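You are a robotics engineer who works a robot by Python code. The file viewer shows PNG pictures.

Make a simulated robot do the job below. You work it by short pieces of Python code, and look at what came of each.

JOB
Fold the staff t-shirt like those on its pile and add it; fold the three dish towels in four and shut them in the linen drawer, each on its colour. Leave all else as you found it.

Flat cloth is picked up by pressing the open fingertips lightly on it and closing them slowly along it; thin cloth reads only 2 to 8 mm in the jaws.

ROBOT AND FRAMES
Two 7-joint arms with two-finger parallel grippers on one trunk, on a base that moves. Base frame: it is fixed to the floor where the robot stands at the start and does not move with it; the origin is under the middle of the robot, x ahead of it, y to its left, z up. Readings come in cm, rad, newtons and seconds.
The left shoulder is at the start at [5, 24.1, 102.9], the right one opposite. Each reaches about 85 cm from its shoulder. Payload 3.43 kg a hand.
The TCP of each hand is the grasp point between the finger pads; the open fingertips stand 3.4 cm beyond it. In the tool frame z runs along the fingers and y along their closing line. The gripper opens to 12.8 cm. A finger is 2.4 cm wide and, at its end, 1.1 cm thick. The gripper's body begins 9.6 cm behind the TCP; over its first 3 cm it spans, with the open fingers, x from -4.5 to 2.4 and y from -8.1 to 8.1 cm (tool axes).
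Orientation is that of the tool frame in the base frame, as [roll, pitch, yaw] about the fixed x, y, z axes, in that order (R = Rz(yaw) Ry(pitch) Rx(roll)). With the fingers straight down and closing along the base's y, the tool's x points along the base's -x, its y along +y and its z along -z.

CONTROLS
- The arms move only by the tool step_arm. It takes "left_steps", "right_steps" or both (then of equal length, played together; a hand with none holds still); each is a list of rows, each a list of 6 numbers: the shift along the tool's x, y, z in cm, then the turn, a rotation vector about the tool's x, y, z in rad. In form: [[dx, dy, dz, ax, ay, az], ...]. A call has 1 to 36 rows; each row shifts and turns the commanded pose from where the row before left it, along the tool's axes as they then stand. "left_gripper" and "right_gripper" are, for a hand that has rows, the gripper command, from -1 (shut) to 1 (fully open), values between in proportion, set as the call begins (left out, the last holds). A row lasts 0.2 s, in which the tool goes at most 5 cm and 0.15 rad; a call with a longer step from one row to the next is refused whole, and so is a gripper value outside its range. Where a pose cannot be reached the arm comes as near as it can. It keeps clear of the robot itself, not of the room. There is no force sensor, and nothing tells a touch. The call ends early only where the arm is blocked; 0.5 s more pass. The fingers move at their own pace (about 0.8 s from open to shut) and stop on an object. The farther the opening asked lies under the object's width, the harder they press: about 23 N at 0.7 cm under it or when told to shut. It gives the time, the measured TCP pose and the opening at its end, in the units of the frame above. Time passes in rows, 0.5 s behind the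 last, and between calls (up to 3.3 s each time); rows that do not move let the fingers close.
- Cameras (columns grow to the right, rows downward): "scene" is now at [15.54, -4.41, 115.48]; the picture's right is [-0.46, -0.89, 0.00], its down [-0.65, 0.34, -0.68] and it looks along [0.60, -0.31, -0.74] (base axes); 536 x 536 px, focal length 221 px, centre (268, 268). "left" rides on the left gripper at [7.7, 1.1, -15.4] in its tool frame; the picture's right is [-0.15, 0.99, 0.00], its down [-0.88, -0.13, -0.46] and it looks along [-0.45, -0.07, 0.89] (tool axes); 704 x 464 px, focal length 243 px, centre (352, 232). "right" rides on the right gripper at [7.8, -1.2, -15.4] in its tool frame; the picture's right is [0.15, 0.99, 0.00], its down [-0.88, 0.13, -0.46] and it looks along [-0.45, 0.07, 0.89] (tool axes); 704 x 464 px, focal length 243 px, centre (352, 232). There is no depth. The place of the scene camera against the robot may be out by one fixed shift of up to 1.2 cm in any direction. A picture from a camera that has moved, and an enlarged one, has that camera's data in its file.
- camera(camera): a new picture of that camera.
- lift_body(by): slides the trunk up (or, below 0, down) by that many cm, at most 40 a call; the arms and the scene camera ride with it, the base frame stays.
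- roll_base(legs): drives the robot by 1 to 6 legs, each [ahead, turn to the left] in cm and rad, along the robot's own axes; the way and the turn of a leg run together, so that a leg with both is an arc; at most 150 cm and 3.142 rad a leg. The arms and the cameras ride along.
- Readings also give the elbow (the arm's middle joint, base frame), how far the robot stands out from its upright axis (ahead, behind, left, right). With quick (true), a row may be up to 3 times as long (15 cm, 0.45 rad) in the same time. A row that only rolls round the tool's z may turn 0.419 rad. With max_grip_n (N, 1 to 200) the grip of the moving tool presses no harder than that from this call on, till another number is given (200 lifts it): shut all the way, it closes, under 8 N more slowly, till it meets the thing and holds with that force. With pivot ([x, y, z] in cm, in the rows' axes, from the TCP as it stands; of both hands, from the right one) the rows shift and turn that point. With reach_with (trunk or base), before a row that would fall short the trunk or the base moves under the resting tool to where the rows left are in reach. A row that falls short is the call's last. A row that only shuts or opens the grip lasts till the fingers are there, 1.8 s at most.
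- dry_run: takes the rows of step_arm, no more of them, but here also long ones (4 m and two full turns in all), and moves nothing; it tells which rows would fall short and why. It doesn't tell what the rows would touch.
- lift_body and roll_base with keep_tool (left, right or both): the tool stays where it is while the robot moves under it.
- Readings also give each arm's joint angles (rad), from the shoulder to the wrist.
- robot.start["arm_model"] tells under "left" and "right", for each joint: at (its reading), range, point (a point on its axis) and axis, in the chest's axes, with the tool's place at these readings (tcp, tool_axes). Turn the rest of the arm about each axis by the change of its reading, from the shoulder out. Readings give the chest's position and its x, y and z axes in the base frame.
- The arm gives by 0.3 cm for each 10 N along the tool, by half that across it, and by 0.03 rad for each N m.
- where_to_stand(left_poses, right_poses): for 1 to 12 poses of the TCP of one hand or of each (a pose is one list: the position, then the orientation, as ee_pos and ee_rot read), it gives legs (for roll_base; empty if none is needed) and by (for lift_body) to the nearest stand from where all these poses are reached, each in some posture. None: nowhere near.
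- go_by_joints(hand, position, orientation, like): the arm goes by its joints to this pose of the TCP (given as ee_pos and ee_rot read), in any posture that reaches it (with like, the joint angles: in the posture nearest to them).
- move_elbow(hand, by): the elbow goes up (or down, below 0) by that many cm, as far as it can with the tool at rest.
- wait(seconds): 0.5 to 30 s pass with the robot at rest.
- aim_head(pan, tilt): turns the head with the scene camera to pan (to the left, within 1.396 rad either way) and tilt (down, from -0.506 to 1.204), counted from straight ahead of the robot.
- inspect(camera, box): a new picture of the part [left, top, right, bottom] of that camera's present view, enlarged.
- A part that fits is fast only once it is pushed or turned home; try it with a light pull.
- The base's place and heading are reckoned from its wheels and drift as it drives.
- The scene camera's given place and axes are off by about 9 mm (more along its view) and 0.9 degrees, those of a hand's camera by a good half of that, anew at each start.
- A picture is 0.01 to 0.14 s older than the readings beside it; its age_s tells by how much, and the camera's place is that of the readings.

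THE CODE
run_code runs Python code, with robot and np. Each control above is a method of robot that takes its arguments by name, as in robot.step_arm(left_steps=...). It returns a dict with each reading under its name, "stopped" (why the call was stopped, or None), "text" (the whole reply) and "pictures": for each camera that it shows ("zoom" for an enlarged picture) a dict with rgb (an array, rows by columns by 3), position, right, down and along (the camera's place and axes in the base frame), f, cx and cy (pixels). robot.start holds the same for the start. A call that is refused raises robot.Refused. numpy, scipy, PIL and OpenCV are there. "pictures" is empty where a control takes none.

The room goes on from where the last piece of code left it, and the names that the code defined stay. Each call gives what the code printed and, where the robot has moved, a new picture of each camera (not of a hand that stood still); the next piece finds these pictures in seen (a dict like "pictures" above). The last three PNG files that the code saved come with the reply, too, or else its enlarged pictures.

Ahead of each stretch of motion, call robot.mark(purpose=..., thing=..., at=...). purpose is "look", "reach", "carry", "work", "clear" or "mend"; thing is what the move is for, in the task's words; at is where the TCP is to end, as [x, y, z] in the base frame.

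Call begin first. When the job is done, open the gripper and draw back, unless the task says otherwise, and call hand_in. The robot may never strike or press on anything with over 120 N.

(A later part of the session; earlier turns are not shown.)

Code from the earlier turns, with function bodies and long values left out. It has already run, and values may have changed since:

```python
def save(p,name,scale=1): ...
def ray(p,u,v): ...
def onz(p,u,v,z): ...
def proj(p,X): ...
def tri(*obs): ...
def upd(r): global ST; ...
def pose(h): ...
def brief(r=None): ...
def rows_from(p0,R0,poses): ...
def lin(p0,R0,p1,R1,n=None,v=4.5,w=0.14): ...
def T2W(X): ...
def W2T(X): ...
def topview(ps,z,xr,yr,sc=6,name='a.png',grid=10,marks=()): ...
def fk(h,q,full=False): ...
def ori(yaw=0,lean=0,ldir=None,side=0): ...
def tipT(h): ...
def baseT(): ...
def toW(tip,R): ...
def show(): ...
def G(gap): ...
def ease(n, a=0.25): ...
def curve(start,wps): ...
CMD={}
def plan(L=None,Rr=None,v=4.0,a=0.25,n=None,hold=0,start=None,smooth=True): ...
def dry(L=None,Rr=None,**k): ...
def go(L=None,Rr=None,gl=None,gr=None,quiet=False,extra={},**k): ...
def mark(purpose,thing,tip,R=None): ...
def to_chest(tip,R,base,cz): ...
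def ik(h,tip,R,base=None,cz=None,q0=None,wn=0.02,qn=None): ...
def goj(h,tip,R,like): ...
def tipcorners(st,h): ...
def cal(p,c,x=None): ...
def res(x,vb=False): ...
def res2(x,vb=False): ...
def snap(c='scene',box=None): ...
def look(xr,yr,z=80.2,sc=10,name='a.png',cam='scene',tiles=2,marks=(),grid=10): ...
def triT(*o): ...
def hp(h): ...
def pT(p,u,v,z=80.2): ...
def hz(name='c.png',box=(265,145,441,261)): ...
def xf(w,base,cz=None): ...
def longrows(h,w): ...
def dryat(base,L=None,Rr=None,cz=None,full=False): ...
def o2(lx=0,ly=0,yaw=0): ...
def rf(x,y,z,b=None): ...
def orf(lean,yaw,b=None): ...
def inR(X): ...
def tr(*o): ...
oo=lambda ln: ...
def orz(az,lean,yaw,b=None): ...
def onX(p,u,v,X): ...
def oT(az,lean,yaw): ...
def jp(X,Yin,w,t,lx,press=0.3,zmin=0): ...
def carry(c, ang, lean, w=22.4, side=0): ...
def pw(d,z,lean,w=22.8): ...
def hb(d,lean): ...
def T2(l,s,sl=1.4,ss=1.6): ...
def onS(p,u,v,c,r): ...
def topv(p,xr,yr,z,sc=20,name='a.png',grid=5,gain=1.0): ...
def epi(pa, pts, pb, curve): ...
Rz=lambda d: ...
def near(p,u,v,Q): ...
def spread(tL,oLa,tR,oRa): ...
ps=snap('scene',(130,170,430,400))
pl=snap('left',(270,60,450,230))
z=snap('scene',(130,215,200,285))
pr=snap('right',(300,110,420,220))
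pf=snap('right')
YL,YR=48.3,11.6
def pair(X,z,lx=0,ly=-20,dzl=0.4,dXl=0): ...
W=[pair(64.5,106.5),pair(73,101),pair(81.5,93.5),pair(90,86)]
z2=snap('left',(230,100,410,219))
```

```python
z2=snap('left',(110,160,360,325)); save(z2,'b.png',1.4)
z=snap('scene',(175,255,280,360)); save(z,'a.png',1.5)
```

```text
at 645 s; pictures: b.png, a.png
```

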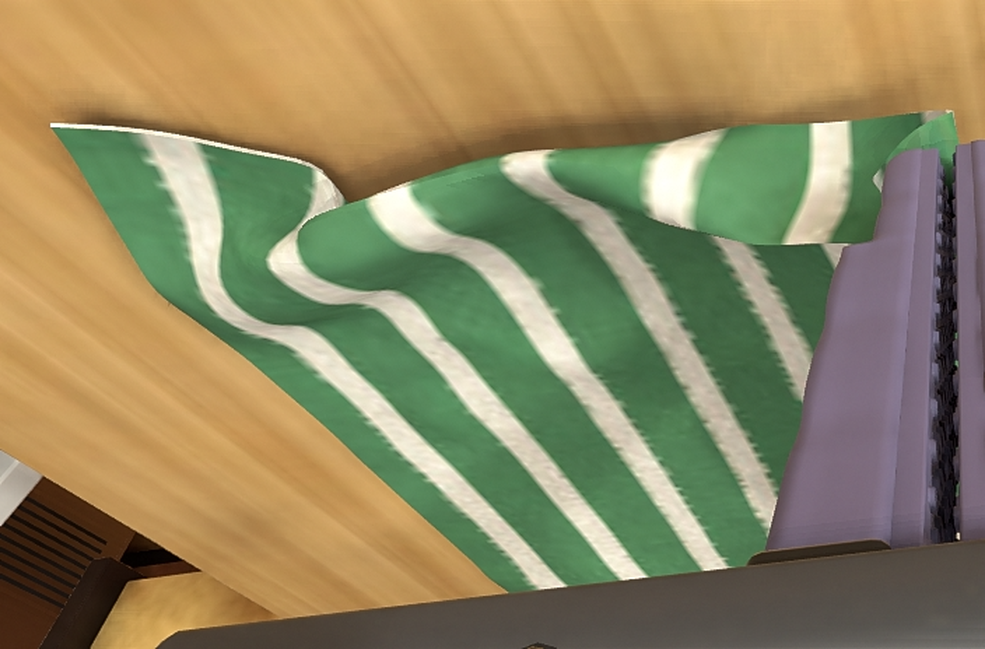

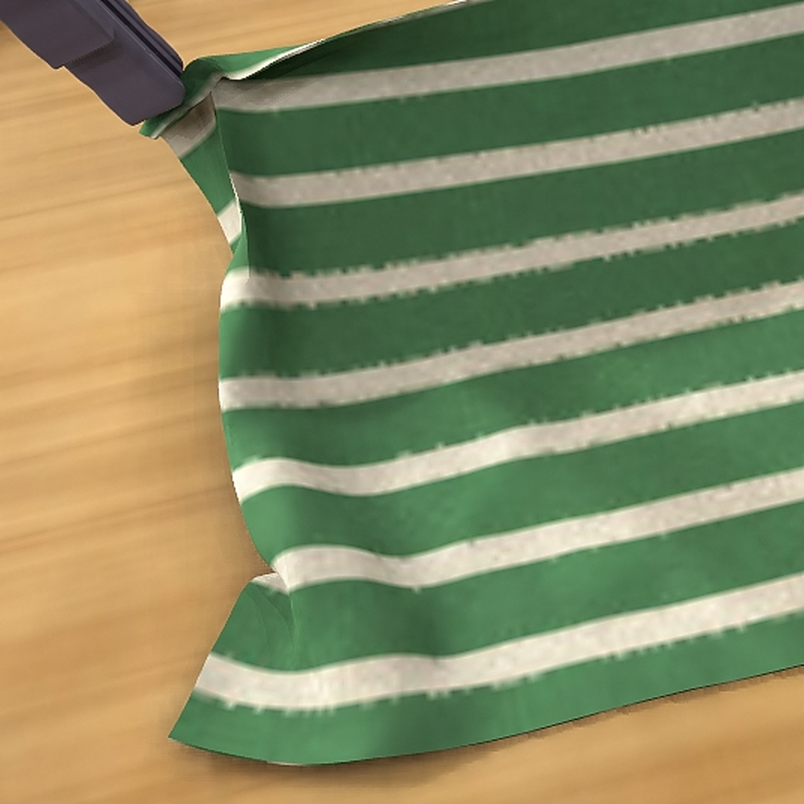

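```python
L=[([85,YL,89],o2(0,-18,-90)),([79.5,YL,87.5],o2(0,-14,-90)),([74.3,YL,85],o2(0,-10,-90)),([69.3,YL,82.6],o2(0,-8,-90))]
Rr=[([84,YR,89],o2(18,3,90)),([79,YR,87.3],o2(32,3,90)),([74.2,YR,84.8],o2(40,3,90)),([69.8,YR,82.9],o2(42,3,90))]
dry(L,Rr,start=CMD,v=2.5)
mark('work','green dish towel',Rr[-1][0],Rr[-1][1])
go(L,Rr,start=CMD,v=2.5)
look((55,90),(0,60),sc=14,grid=5)
a=snap('right',(300,150,440,242)); save(a,'b.png',1)
b=snap('left',(265,110,465,242)); save(b,'c.png',1)
```

```text
13 rows: every row is in reach
 err left [-0.22 -0.08 -0.25] 0.4 deg
 err right [-0.14 -0.11  0.06] 0.3 deg
t 648.4 stopped None baseT [27.96 39.59  0.04] chest z 120.64
  left tip [69.08 48.22 82.35] z [-0.   -0.14 -0.99] x [ 0.    0.99 -0.14] gap 0.24 elb [ 59.  79. 119.] q [ 1.52  0.52 -1.89  1.82  1.49 -1.11 -0.31]
  right tip [69.66 11.49 82.96] z [ 0.67  0.04 -0.74] x [ 0.   -1.   -0.06] gap 0.16 elb [ 42. -14. 118.] q [ 1.3   1.39 -2.14  2.41  0.01 -0.98  0.16]
at 648 s; pictures: scene, right, left, a.png, b.png, c.png
```

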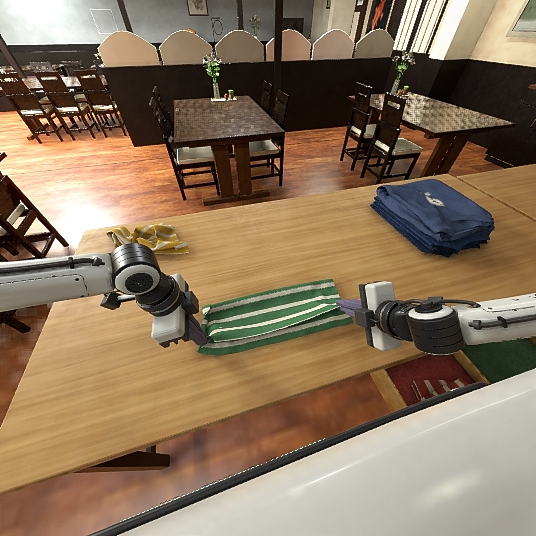

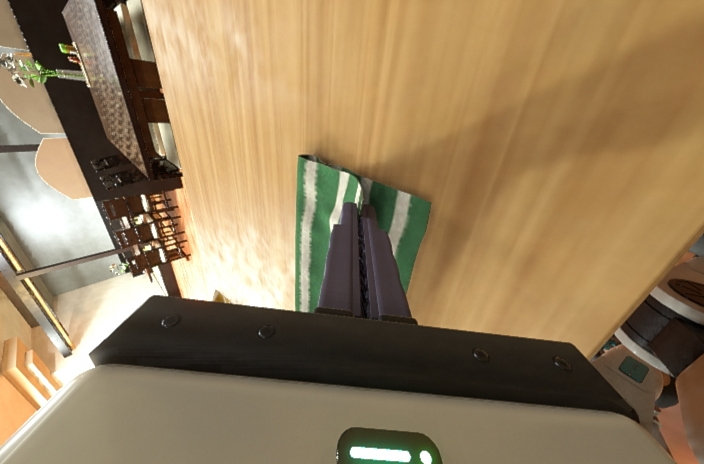

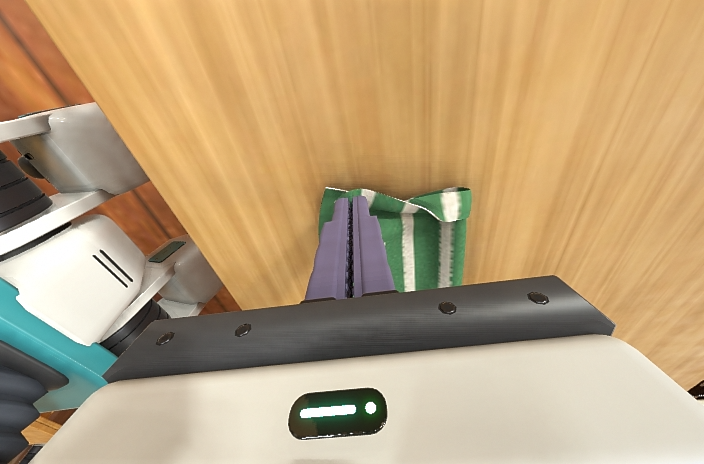

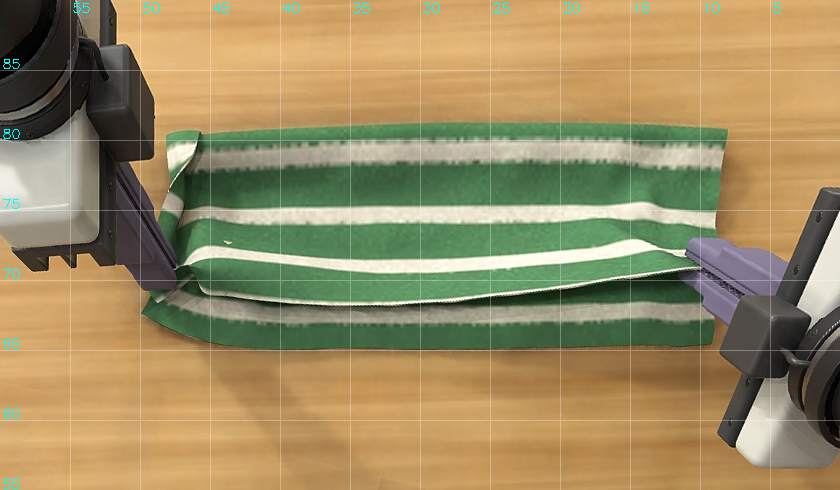

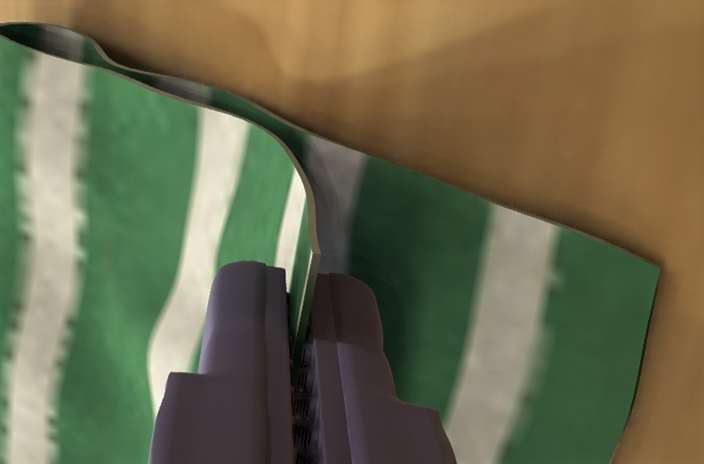

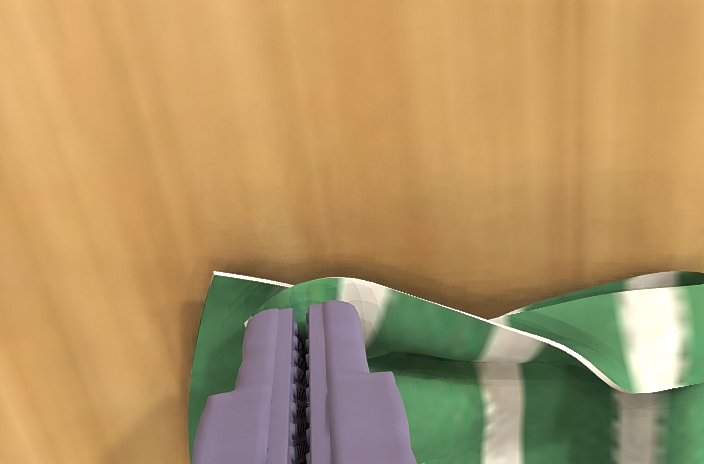

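```python
L=[([67.3,YL,81.7],o2(0,-5,-90))]; Rr=[([68.2,YR,82.5],o2(40,3,90))]
mark('work','green dish towel',Rr[-1][0],Rr[-1][1])
go(L,Rr,start=CMD,v=1.0,quiet=True)
mark('clear','green dish towel',[72,47,87],o2(0,-5,-90))
go(L,None,gl=2.6,start=CMD,n=3,quiet=True)
go([([67.5,YL,84.5],o2(0,-5,-90)),([74,46.5,87.5],o2(0,-10,-90))],None,start=CMD,v=2.0)
look((55,90),(0,60),sc=14,grid=5)
b=snap('left',(245,100,465,245)); save(b,'c.png',1.3)
z=snap('scene',(180,285,260,365)); save(z,'b.png',1.3)
```

```text
err left [-0.28 -0.03  0.01] 0.7 deg
t 652.2 stopped None baseT [27.96 39.59  0.04] chest z 120.6
  left tip [73.72 46.47 87.51] z [-0.01 -0.18 -0.98] x [ 0.01  0.98 -0.18] gap 2.6 elb [ 60.  77. 121.] q [ 1.58  0.46 -1.79  1.65  1.64 -1.2  -0.45]
  right tip [68.04 11.53 82.45] z [ 0.65  0.04 -0.76] x [-0.   -1.   -0.05] gap 0.16 elb [ 42. -14. 118.] q [ 1.29  1.4  -2.15  2.44  0.02 -0.99  0.15]
at 652 s; pictures: scene, right, left, a.png, c.png, b.png
```

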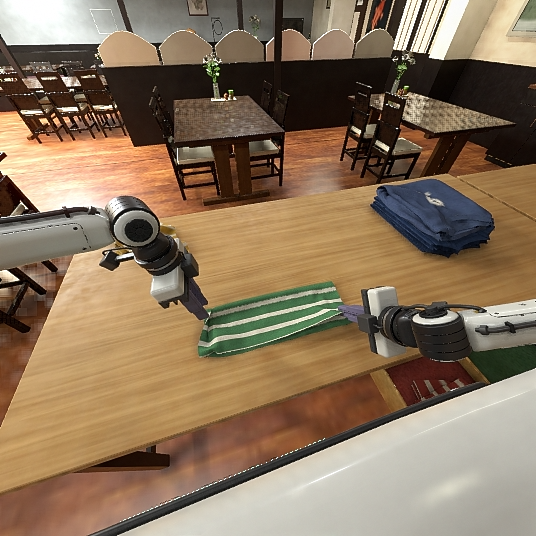

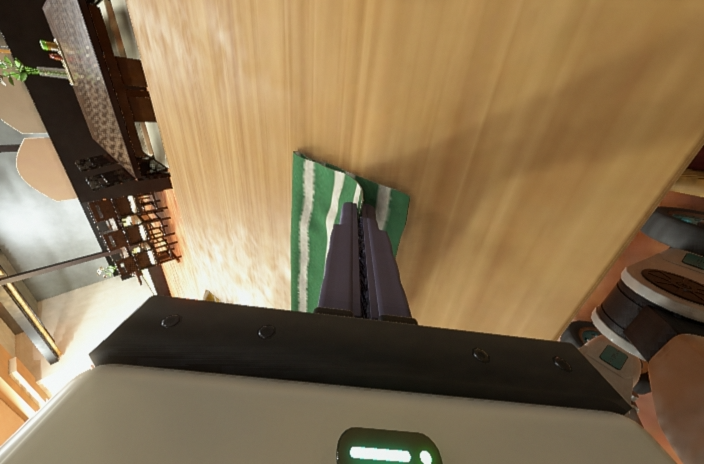

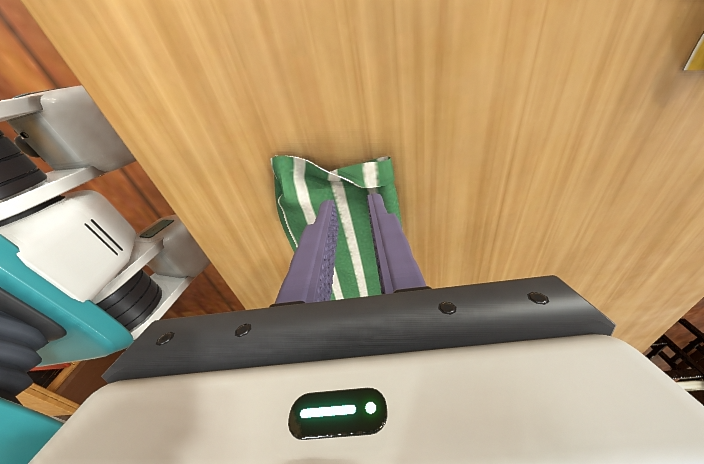

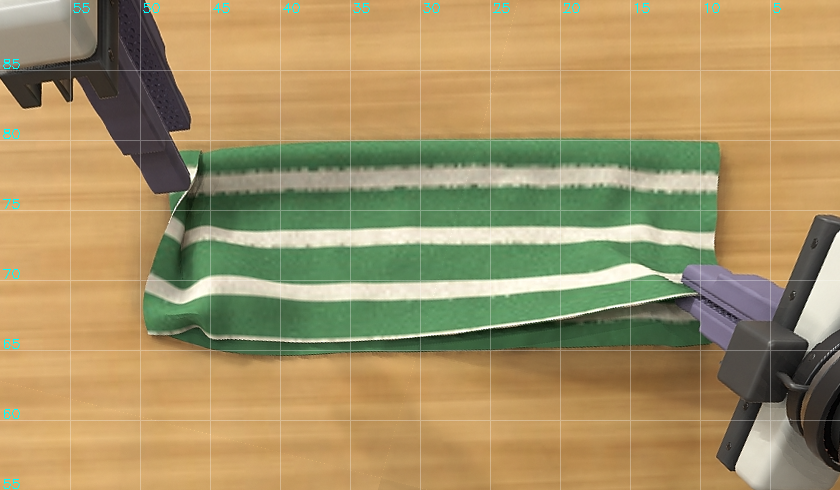

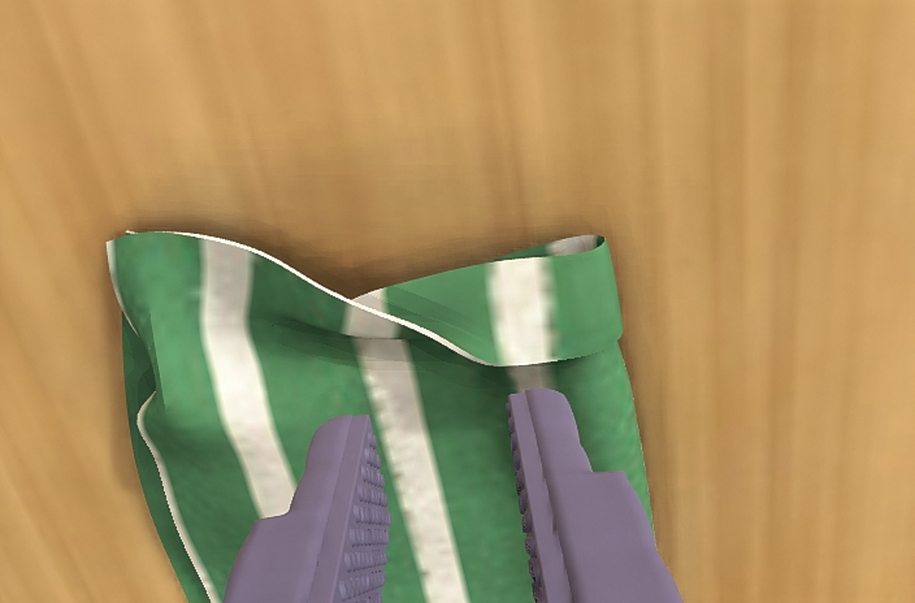

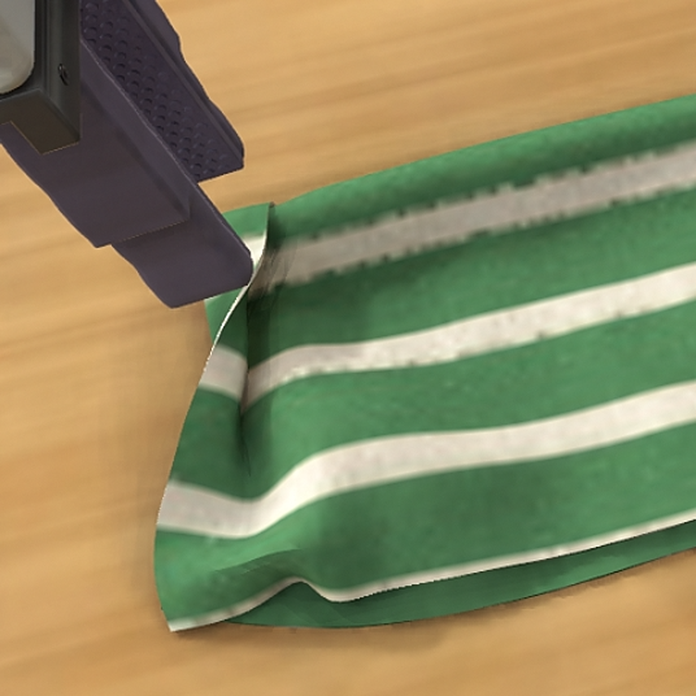

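```python
print('lip at 3rd stripe',triT((b,545/1.3,363/1.3),(z,265/1.3,238/1.3)),triT((b,497/1.3,365/1.3),(z,252/1.3,282/1.3)))
print('lip at fold',triT((b,620/1.3,338/1.3),(z,272/1.3,203/1.3)))
print('lip at 2nd',triT((b,395/1.3,318/1.3),(z,215/1.3,347/1.3)))
print('crease 2nd',triT((b,385/1.3,338/1.3),(z,246/1.3,385/1.3)))
print('3rd stripe body',triT((b,530/1.3,380/1.3),(z,285/1.3,265/1.3)))
```

```text
lip at 3rd stripe (array([75.98, 45.57, 83.25]), [0.05, 0.05]) (array([74.72, 45.92, 83.34]), [0.16, 0.16])
lip at fold (array([77.88, 45.41, 82.18]), [0.03, 0.03])
lip at 2nd (array([72.71, 47.25, 83.27]), [0.05, 0.05])
crease 2nd (array([72.11, 46.48, 82.15]), [0.19, 0.19])
3rd stripe body (array([75.46, 45.03, 82.66]), [0.15, 0.15])
at 652 s; pictures: none, as the robot has not moved
```

```python
oS=o2(0,5,-90)
L=[([76.3,42.8,84.5],oS),([76.3,42.8,81.8],oS),([76.3,46,81.5],oS),([76.3,50.8,81.2],oS),([75.5,53,86],o2(0,0,-90))]
dry(L,None,start=CMD,v=1.8)
mark('work','green dish towel',[76.3,50.8,81.2],oS)
go(L,None,gl=2.0,start=CMD,v=1.8)
look((55,90),(0,60),sc=14,grid=5)
b=snap('left',(245,130,465,275)); save(b,'c.png',1.3)
z=snap('scene',(180,285,260,365)); save(z,'b.png',1.3)
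```

```text
16 rows: every row is in reach
 err left [-0.21 -0.2  -0.08] 0.3 deg
t 655.8 stopped None baseT [27.96 39.59  0.04] chest z 120.83
  left tip [75.29 52.8  85.92] z [-0. -0. -1.] x [ 0.  1. -0.] gap 2.01 elb [ 60.  77. 122.] q [ 1.61  0.46 -1.88  1.6   1.6  -1.28 -0.49]
  right tip [68.04 11.53 82.45] z [ 0.65  0.04 -0.76] x [-0.   -1.   -0.05] gap 0.16 elb [ 42. -14. 118.] q [ 1.28  1.4  -2.15  2.44  0.01 -0.99  0.15]
at 656 s; pictures: scene, left, a.png, c.png, b.png
```

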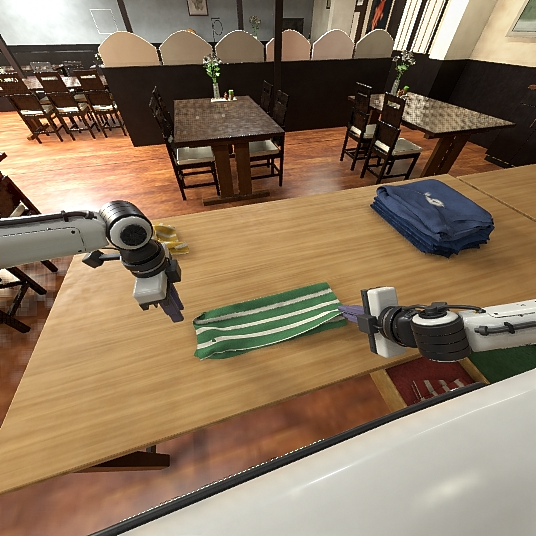

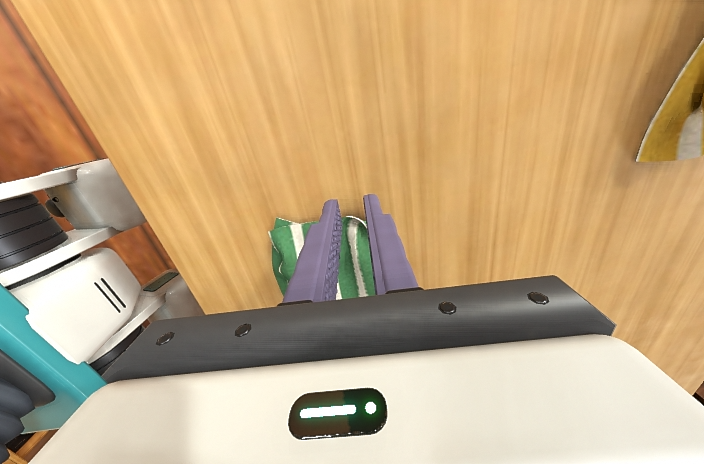

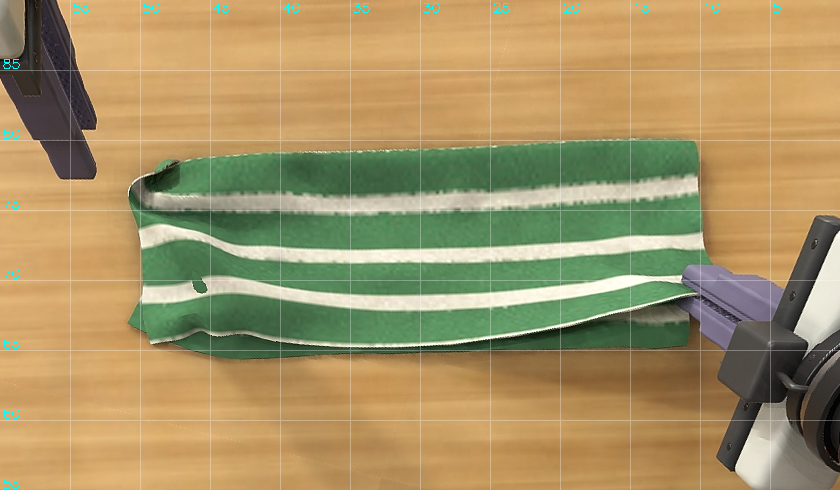

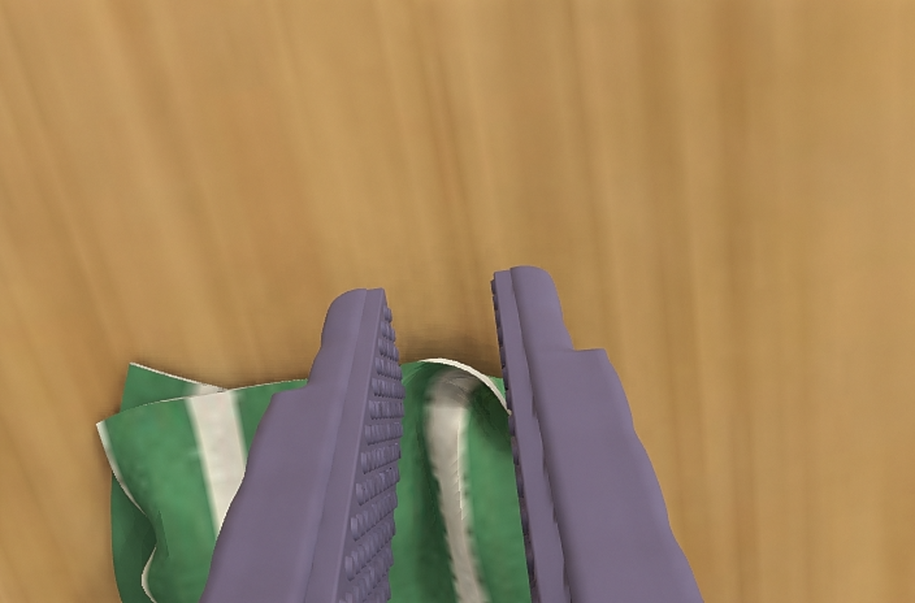

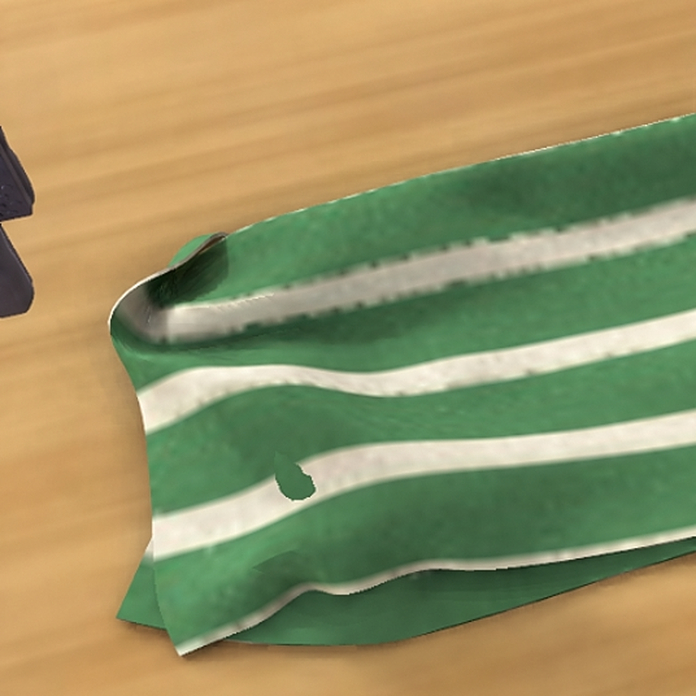

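```python
oP=o2(0,0,1.5)
R0=[([68.1,13.1,82.4],o2(40,3,90))]
Rr=[([66.3,13.0,82.7],o2(35,3,90)),([64.7,12.2,83.2],o2(27,3,90)),([64.3,11.8,87],o2(12,0,85)),([67,21,90.5],o2(3,0,42)),([70.3,30.8,86],oP)]
L=[([74,55,90],o2(0,0,-90)),([73,57,93],o2(0,0,-85)),([71,60,97],o2(0,0,-80)),([70,64,100],o2(0,0,-70)),([70,67,102],o2(0,0,-60))]
dry(L[:1]+L,R0+Rr,start=CMD,v=3.5,a=0.14)
```

```text
22 rows: every row is in reach
at 656 s; pictures: scene
```

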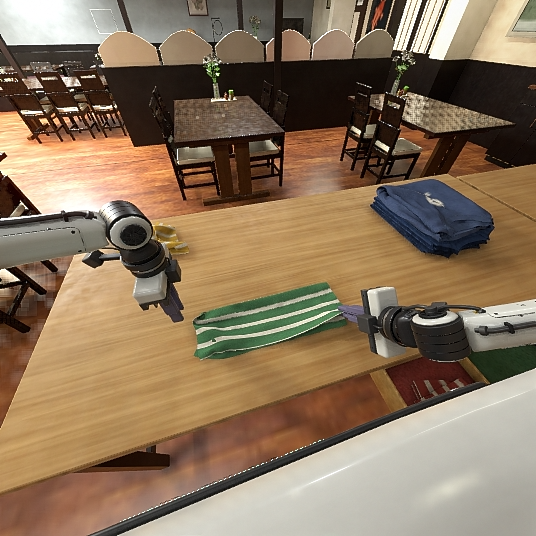

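```python
mark('work','green dish towel',R0[0][0],R0[0][1])
go(None,R0,start=CMD,n=2,quiet=True)
mark('clear','green dish towel',Rr[2][0],Rr[2][1])
go(None,R0,gr=2.2,start=CMD,n=2,quiet=True)
L=[([75,54,88],o2(0,0,-90)),([75,55,90],o2(0,0,-90)),([74,57,93],o2(0,0,-90)),([73,60,97],o2(0,0,-90)),([72,63,101],o2(0,0,-90))]
mark('reach','green dish towel',Rr[-1][0],Rr[-1][1])
go(L,Rr,start=CMD,v=3.5,a=0.14)
pr=snap('right'); topv(pr,(58,86),(4,56),80.4,sc=18)
```

```text
err left [-0.07  0.12 -0.11] 0.3 deg
 err right [-0.17  0.02 -0.24] 0.4 deg
t 662.3 stopped None baseT [27.96 39.59  0.04] chest z 121.43
  left tip [ 71.93  63.12 100.89] z [-0. -0. -1.] x [ 0.  1. -0.] gap 2.01 elb [ 53.  86. 128.] q [ 1.9   0.82 -1.78  1.83  1.8  -1.54 -0.64]
  right tip [70.13 30.82 85.76] z [-0. -0. -1.] x [-1.   -0.03  0.  ] gap 2.17 elb [ 62.   3. 120.] q [ 1.52  0.55 -1.79  1.85  1.46 -1.35  1.33]
at 662 s; pictures: scene, right, left, a.png
```

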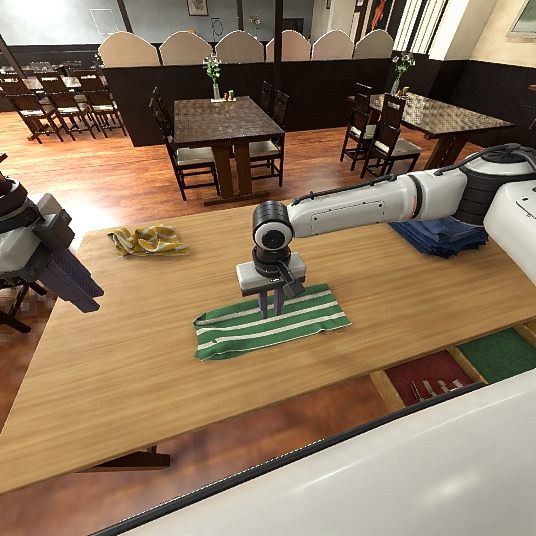

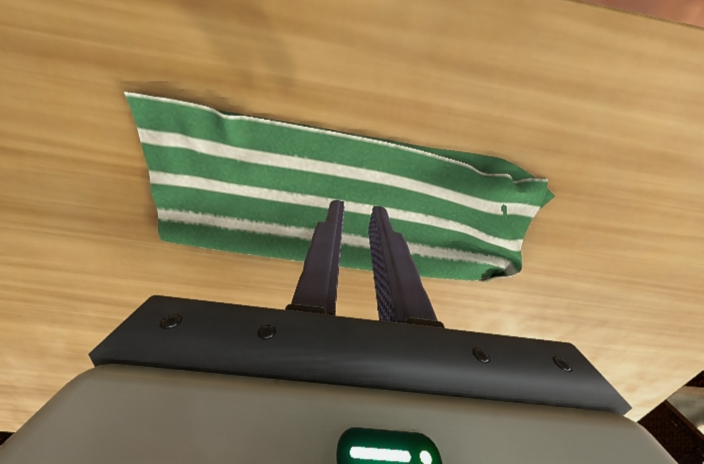

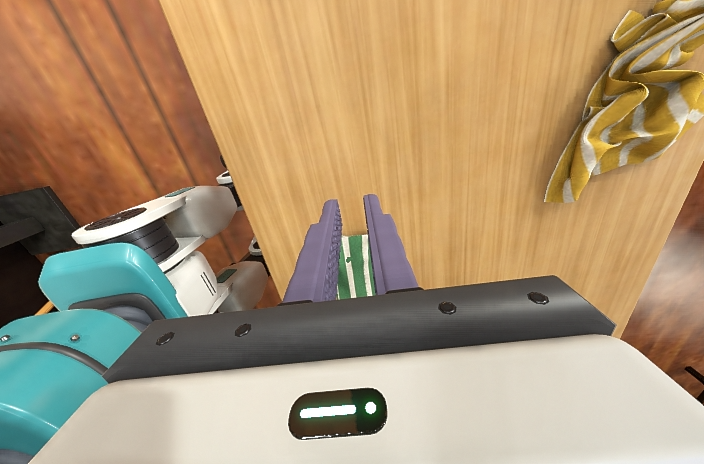

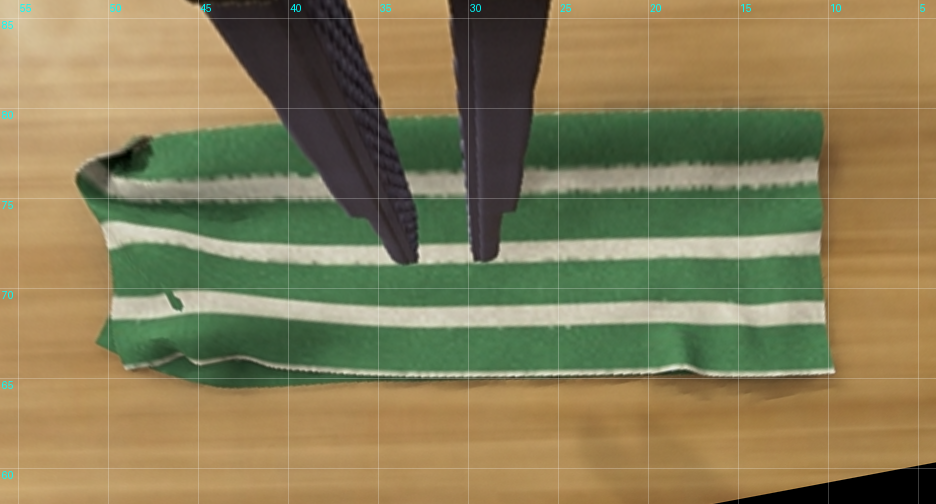

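```python
oP=o2(0,0,1.0)
mark('reach','green dish towel',[71.3,30.6,79.8],oP)
go(None,[([71.3,30.6,82],oP),([71.3,30.6,79.8],oP)],gr=7.5,start=CMD,n=5,quiet=True)
mark('work','green dish towel',[71.3,30.6,103],oP)
go(None,[([71.3,30.6,79.8],oP)],gr=0,start=CMD,n=1,hold=5)
b=snap('right'); save(b,'b.png',1.5)
go(None,[([71.3,30.6,85],oP)],start=CMD,v=1.8)
a=snap('scene',(190,240,350,400)); save(a,'a.png',1.4)
```

```text
err right [-0.01 -0.01  0.37] 0.4 deg
t 667.2 stopped None baseT [27.96 39.59  0.04] chest z 121.44
  left tip [ 71.97  63.05 100.89] z [-0. -0. -1.] x [ 0.  1. -0.] gap 2.01 elb [ 53.  86. 128.] q [ 1.9   0.82 -1.78  1.83  1.8  -1.54 -0.64]
  right tip [71.29 30.59 80.17] z [ 0.  0. -1.] x [-1.   -0.02 -0.  ] gap 0.8 elb [ 62.   3. 116.] q [ 1.41  0.51 -1.82  1.74  1.37 -1.27  1.29]
 err right [-0.25 -0.19 -0.08] 0.3 deg
t 668.5 stopped None baseT [27.96 39.59  0.04] chest z 121.38
  left tip [ 71.95  63.06 100.88] z [-0. -0. -1.] x [ 0.  1. -0.] gap 2.01 elb [ 53.  86. 128.] q [ 1.9   0.82 -1.78  1.83  1.8  -1.54 -0.64]
  right tip [71.05 30.41 84.92] z [-0. -0. -1.] x [-1.   -0.02  0.  ] gap 0.72 elb [ 62.   2. 119.] q [ 1.5   0.54 -1.79  1.8   1.45 -1.34  1.31]
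at 669 s; pictures: scene, right, b.png, a.png
```

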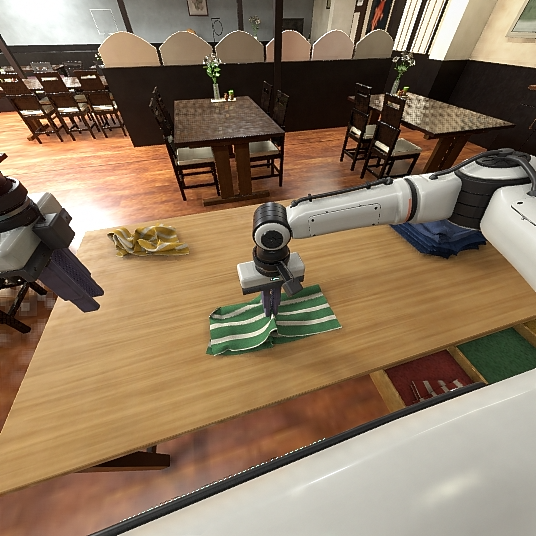

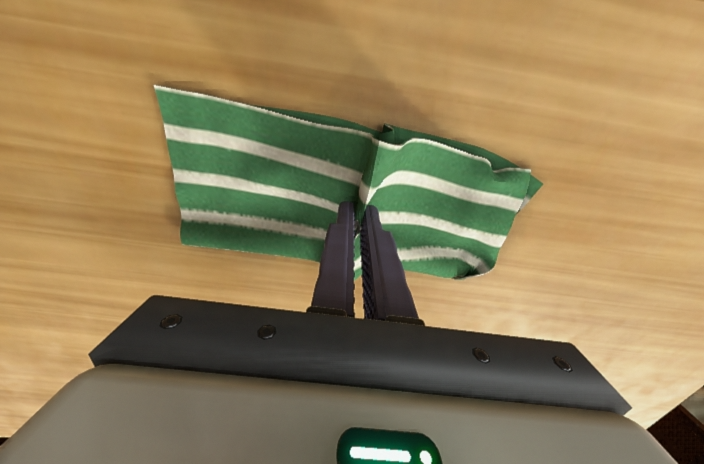

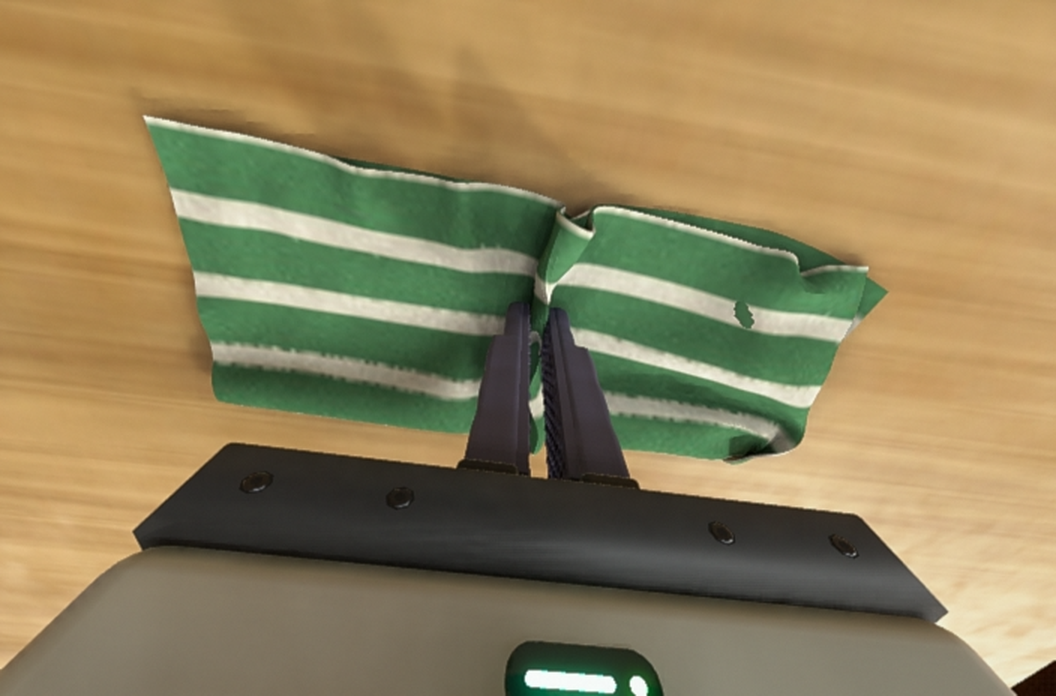

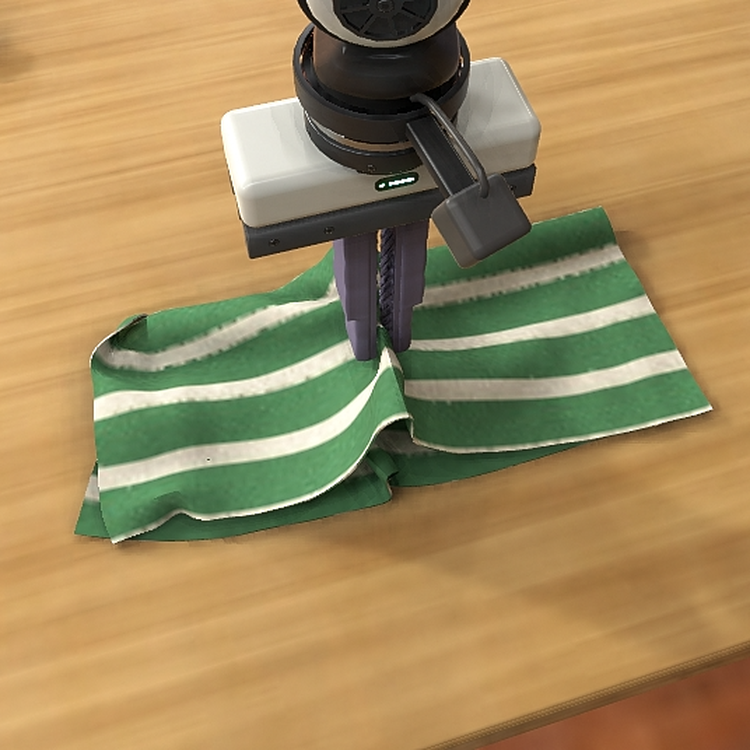

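```python
a=snap('scene',(245,305,300,360)); save(a,'a.png',1.5)
b=snap('right',(300,105,460,211)); save(b,'b.png',1.3)
print(triT((a,0,0),(b,0,0)) if False else '')
```

```text
at 669 s; pictures: a.png, b.png
```

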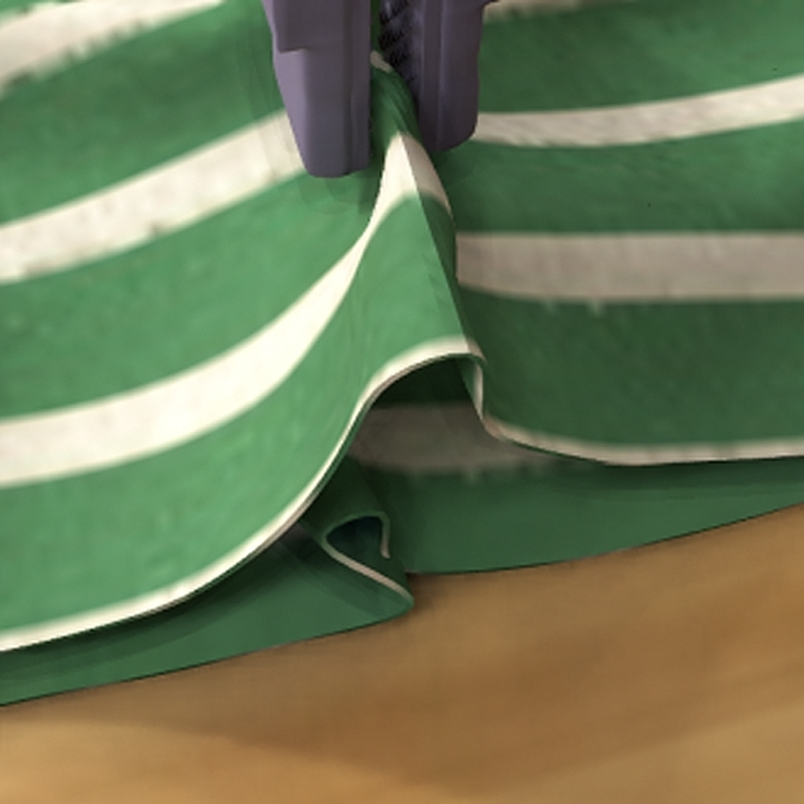

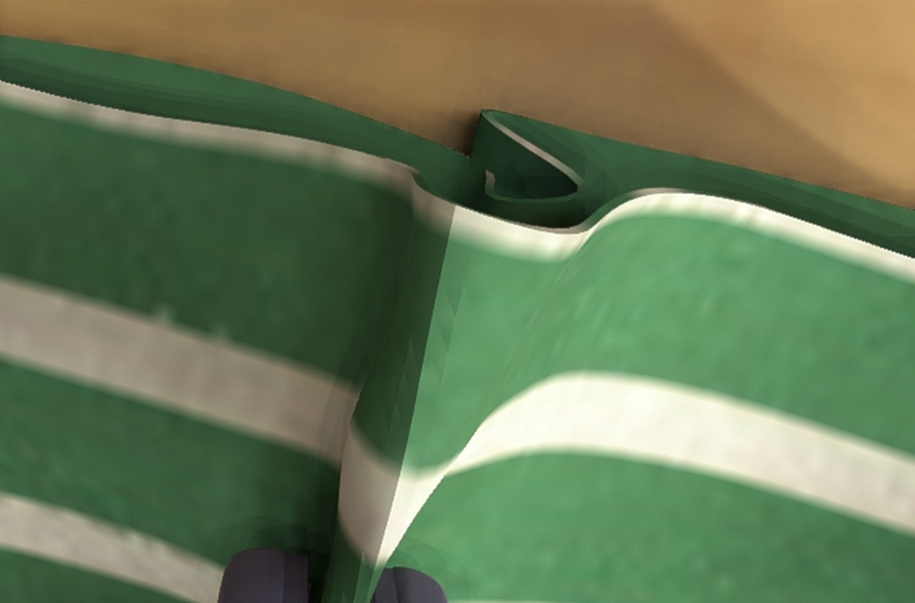

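```python
print('bottom pleat foot',triT((a,410/1.5,603/1.5),(b,484/1.3,111/1.3)))
print('bottom pleat crest',triT((a,322/1.5,540/1.5),(b,580/1.3,188/1.3)))
print('top crest',triT((a,478/1.5,352/1.5),(b,455/1.3,207/1.3)))
print('bottom stripe at z80.3',pT(a,440/1.5,440/1.5,80.3), 'edge',pT(a,440/1.5,573/1.5,80.3))
```

```text
bottom pleat foot (array([64.59, 31.68, 80.5 ]), [0.02, 0.02])
bottom pleat crest (array([65.28, 33.04, 82.29]), [0.02, 0.02])
top crest (array([65.28, 30.6 , 87.92]), [0.11, 0.11])
bottom stripe at z80.3 [67.37 30.36 80.3 ] edge [65.04 31.   80.3 ]
at 669 s; pictures: none, as the robot has not moved
```

```python
mark('mend','green dish towel',[71.3,31.2,79.8],oP)
go(None,[([71.3,30.9,82.6],oP)],start=CMD,v=2.0,quiet=True)
go(None,[([71.3,31.2,82.0],oP)],gr=6.0,start=CMD,n=3,quiet=True)
b=snap('right',(270,105,460,260)); save(b,'b.png',1.3)
a=snap('scene',(240,295,310,365)); save(a,'a.png',1.4)
```

```text
at 671 s; pictures: scene, right, b.png, a.png
```

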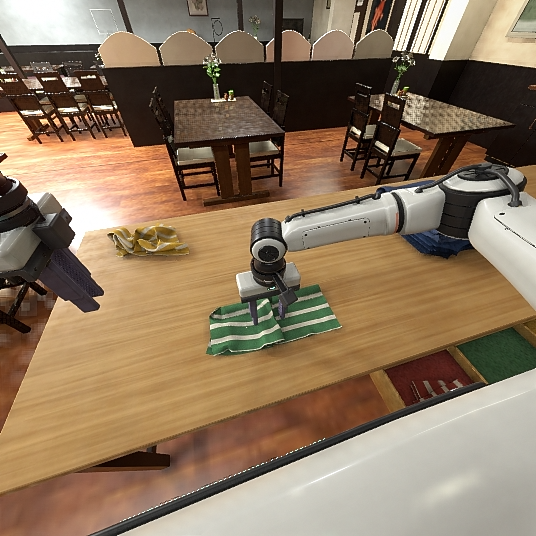

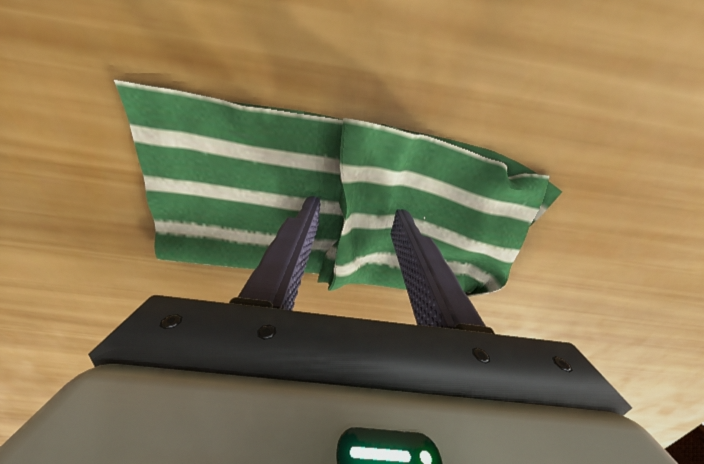

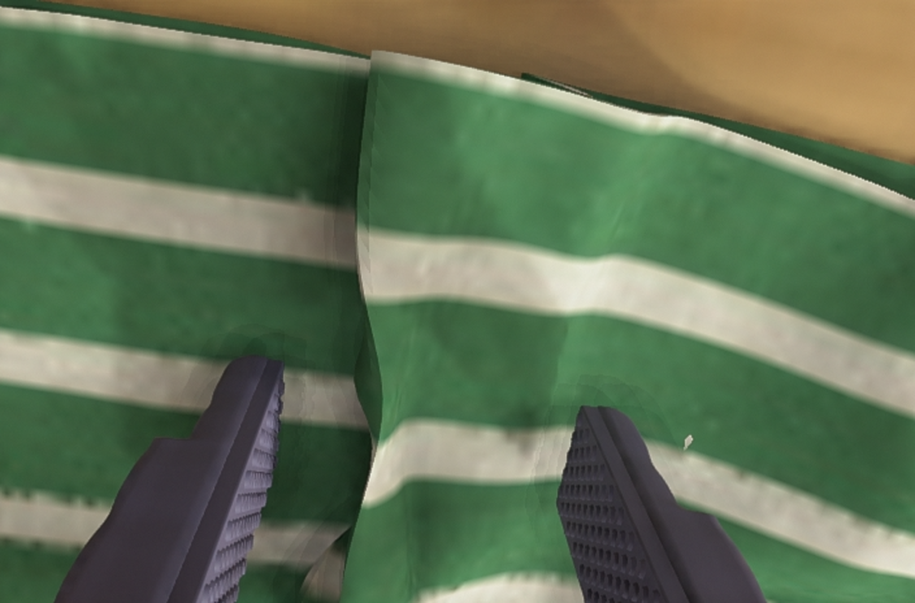

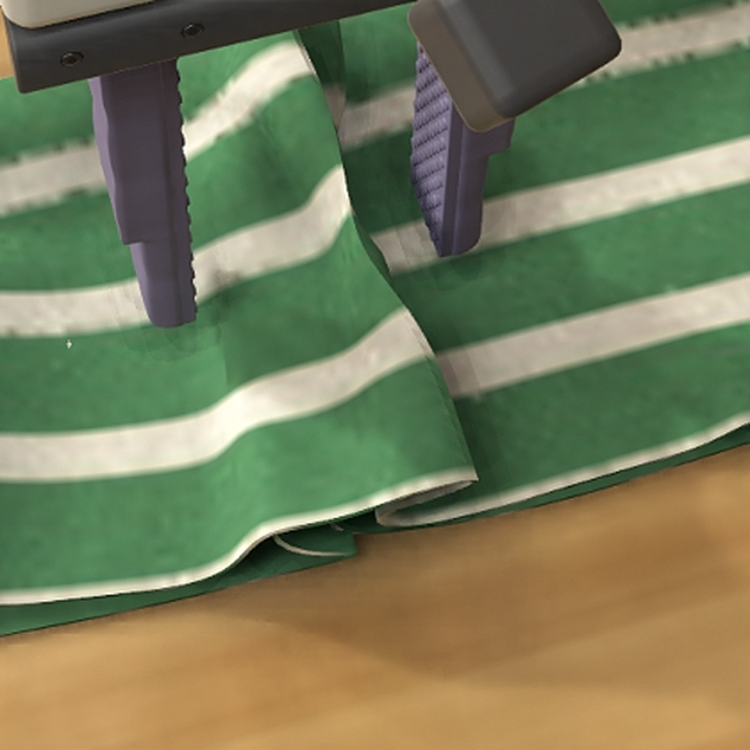

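```python
go(None,[([71.3,31.5,79.8],oP)],start=CMD,n=2,quiet=True)
go(None,[([71.3,31.5,79.8],oP)],gr=0,start=CMD,n=1,hold=6)
b=snap('right',(270,105,460,260)); save(b,'b.png',1.3)
mark('work','green dish towel',[71.3,31.5,103],oP)
go(None,[([71.3,31.5,84.5],oP)],start=CMD,v=1.5)
a=snap('scene',(240,295,310,365)); save(a,'a.png',1.4)
```

```text
err right [0.05 0.03 0.42] 0.6 deg
t 678.3 stopped None baseT [27.96 39.59  0.04] chest z 121.49
  left tip [ 71.9   63.08 100.89] z [-0. -0. -1.] x [ 0.  1. -0.] gap 2.01 elb [ 53.  86. 128.] q [ 1.9   0.82 -1.79  1.83  1.79 -1.54 -0.64]
  right tip [71.35 31.53 80.22] z [ 0.01 -0.   -1.  ] x [-1.   -0.03 -0.01] gap 0.5 elb [ 62.   4. 116.] q [ 1.41  0.48 -1.83  1.73  1.36 -1.26  1.31]
 err right [-0.25 -0.04 -0.15] 0.6 deg
t 679.5 stopped None baseT [27.96 39.59  0.04] chest z 121.41
  left tip [ 71.95  63.07 100.88] z [-0. -0. -1.] x [ 0.  1. -0.] gap 2.01 elb [ 53.  86. 128.] q [ 1.9   0.82 -1.78  1.83  1.8  -1.54 -0.64]
  right tip [71.05 31.46 84.35] z [ 0.01 -0.   -1.  ] x [-1.   -0.03 -0.01] gap 0.47 elb [ 62.   4. 118.] q [ 1.48  0.51 -1.78  1.79  1.43 -1.34  1.32]
at 679 s; pictures: scene, right, b.png, a.png
```

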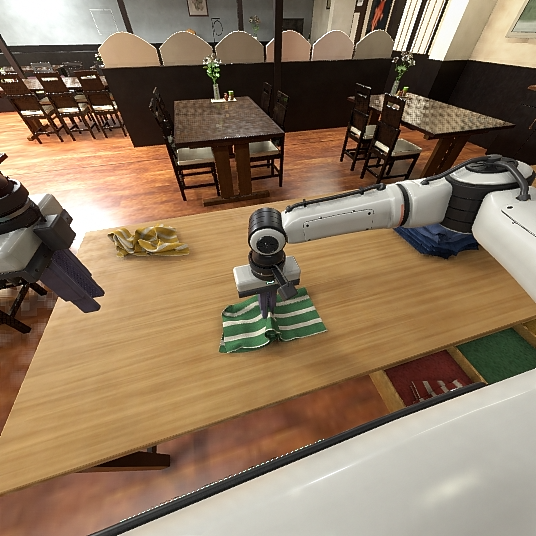

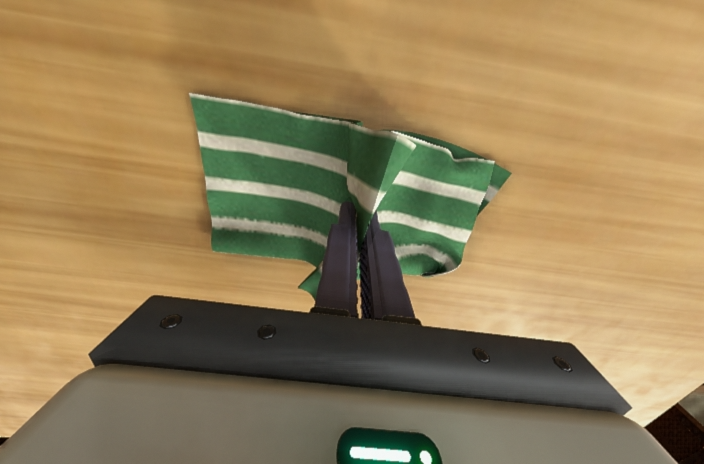

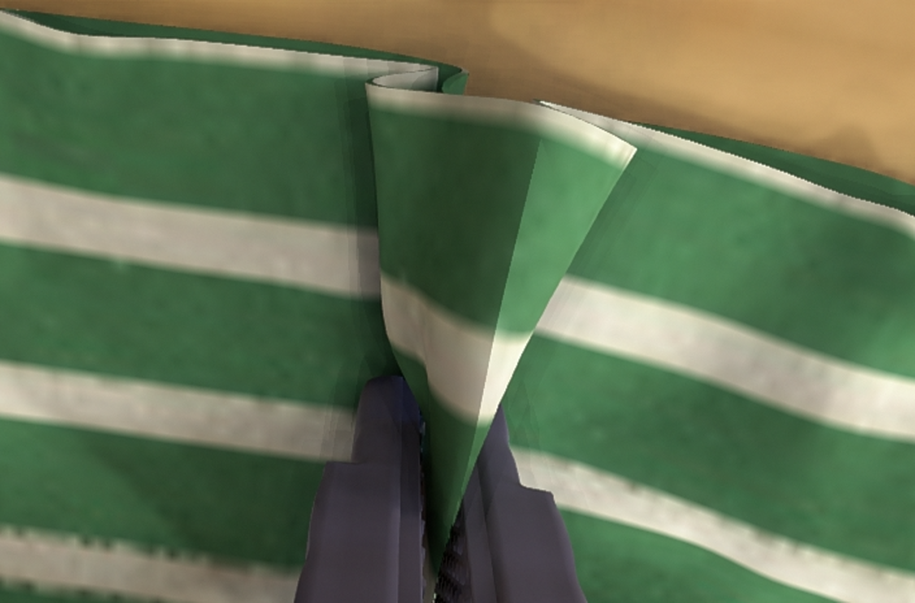

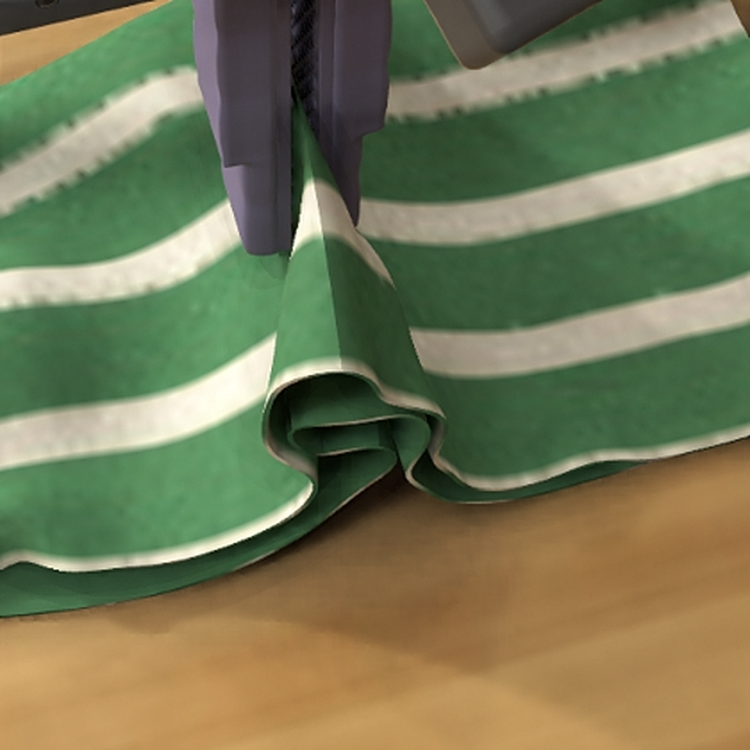

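```python
Yc=-34.2
Rr=[([71,31,98.5],oP),([64,12,101],o2(0,0,-35)),([54,-18,99],o2(0,0,-75)),([51.5,Yc,92],o2(0,0,-90))]
lay=[([51.5,Yc,84.5],o2(0,0,-90)),([47,Yc,81],o2(3,0,-90)),([41,Yc,75.5],o2(14,0,-90)),([36,Yc,70.8],o2(32,0,-90))]
dry(None,Rr+lay,start=CMD,v=10,a=0.35)
mark('carry','green dish towel',Rr[-1][0],Rr[-1][1])
go(None,Rr[:1],start=CMD,v=2.5,quiet=True)
a=snap('scene',(225,225,335,335)); save(a,'a.png',1.4)
b=snap('left'); save(b,'b.png',1)
```

```text
(first 36 rows at full speed only)
40 rows: every row is in reach
at 682 s; pictures: scene, right, a.png, b.png
```

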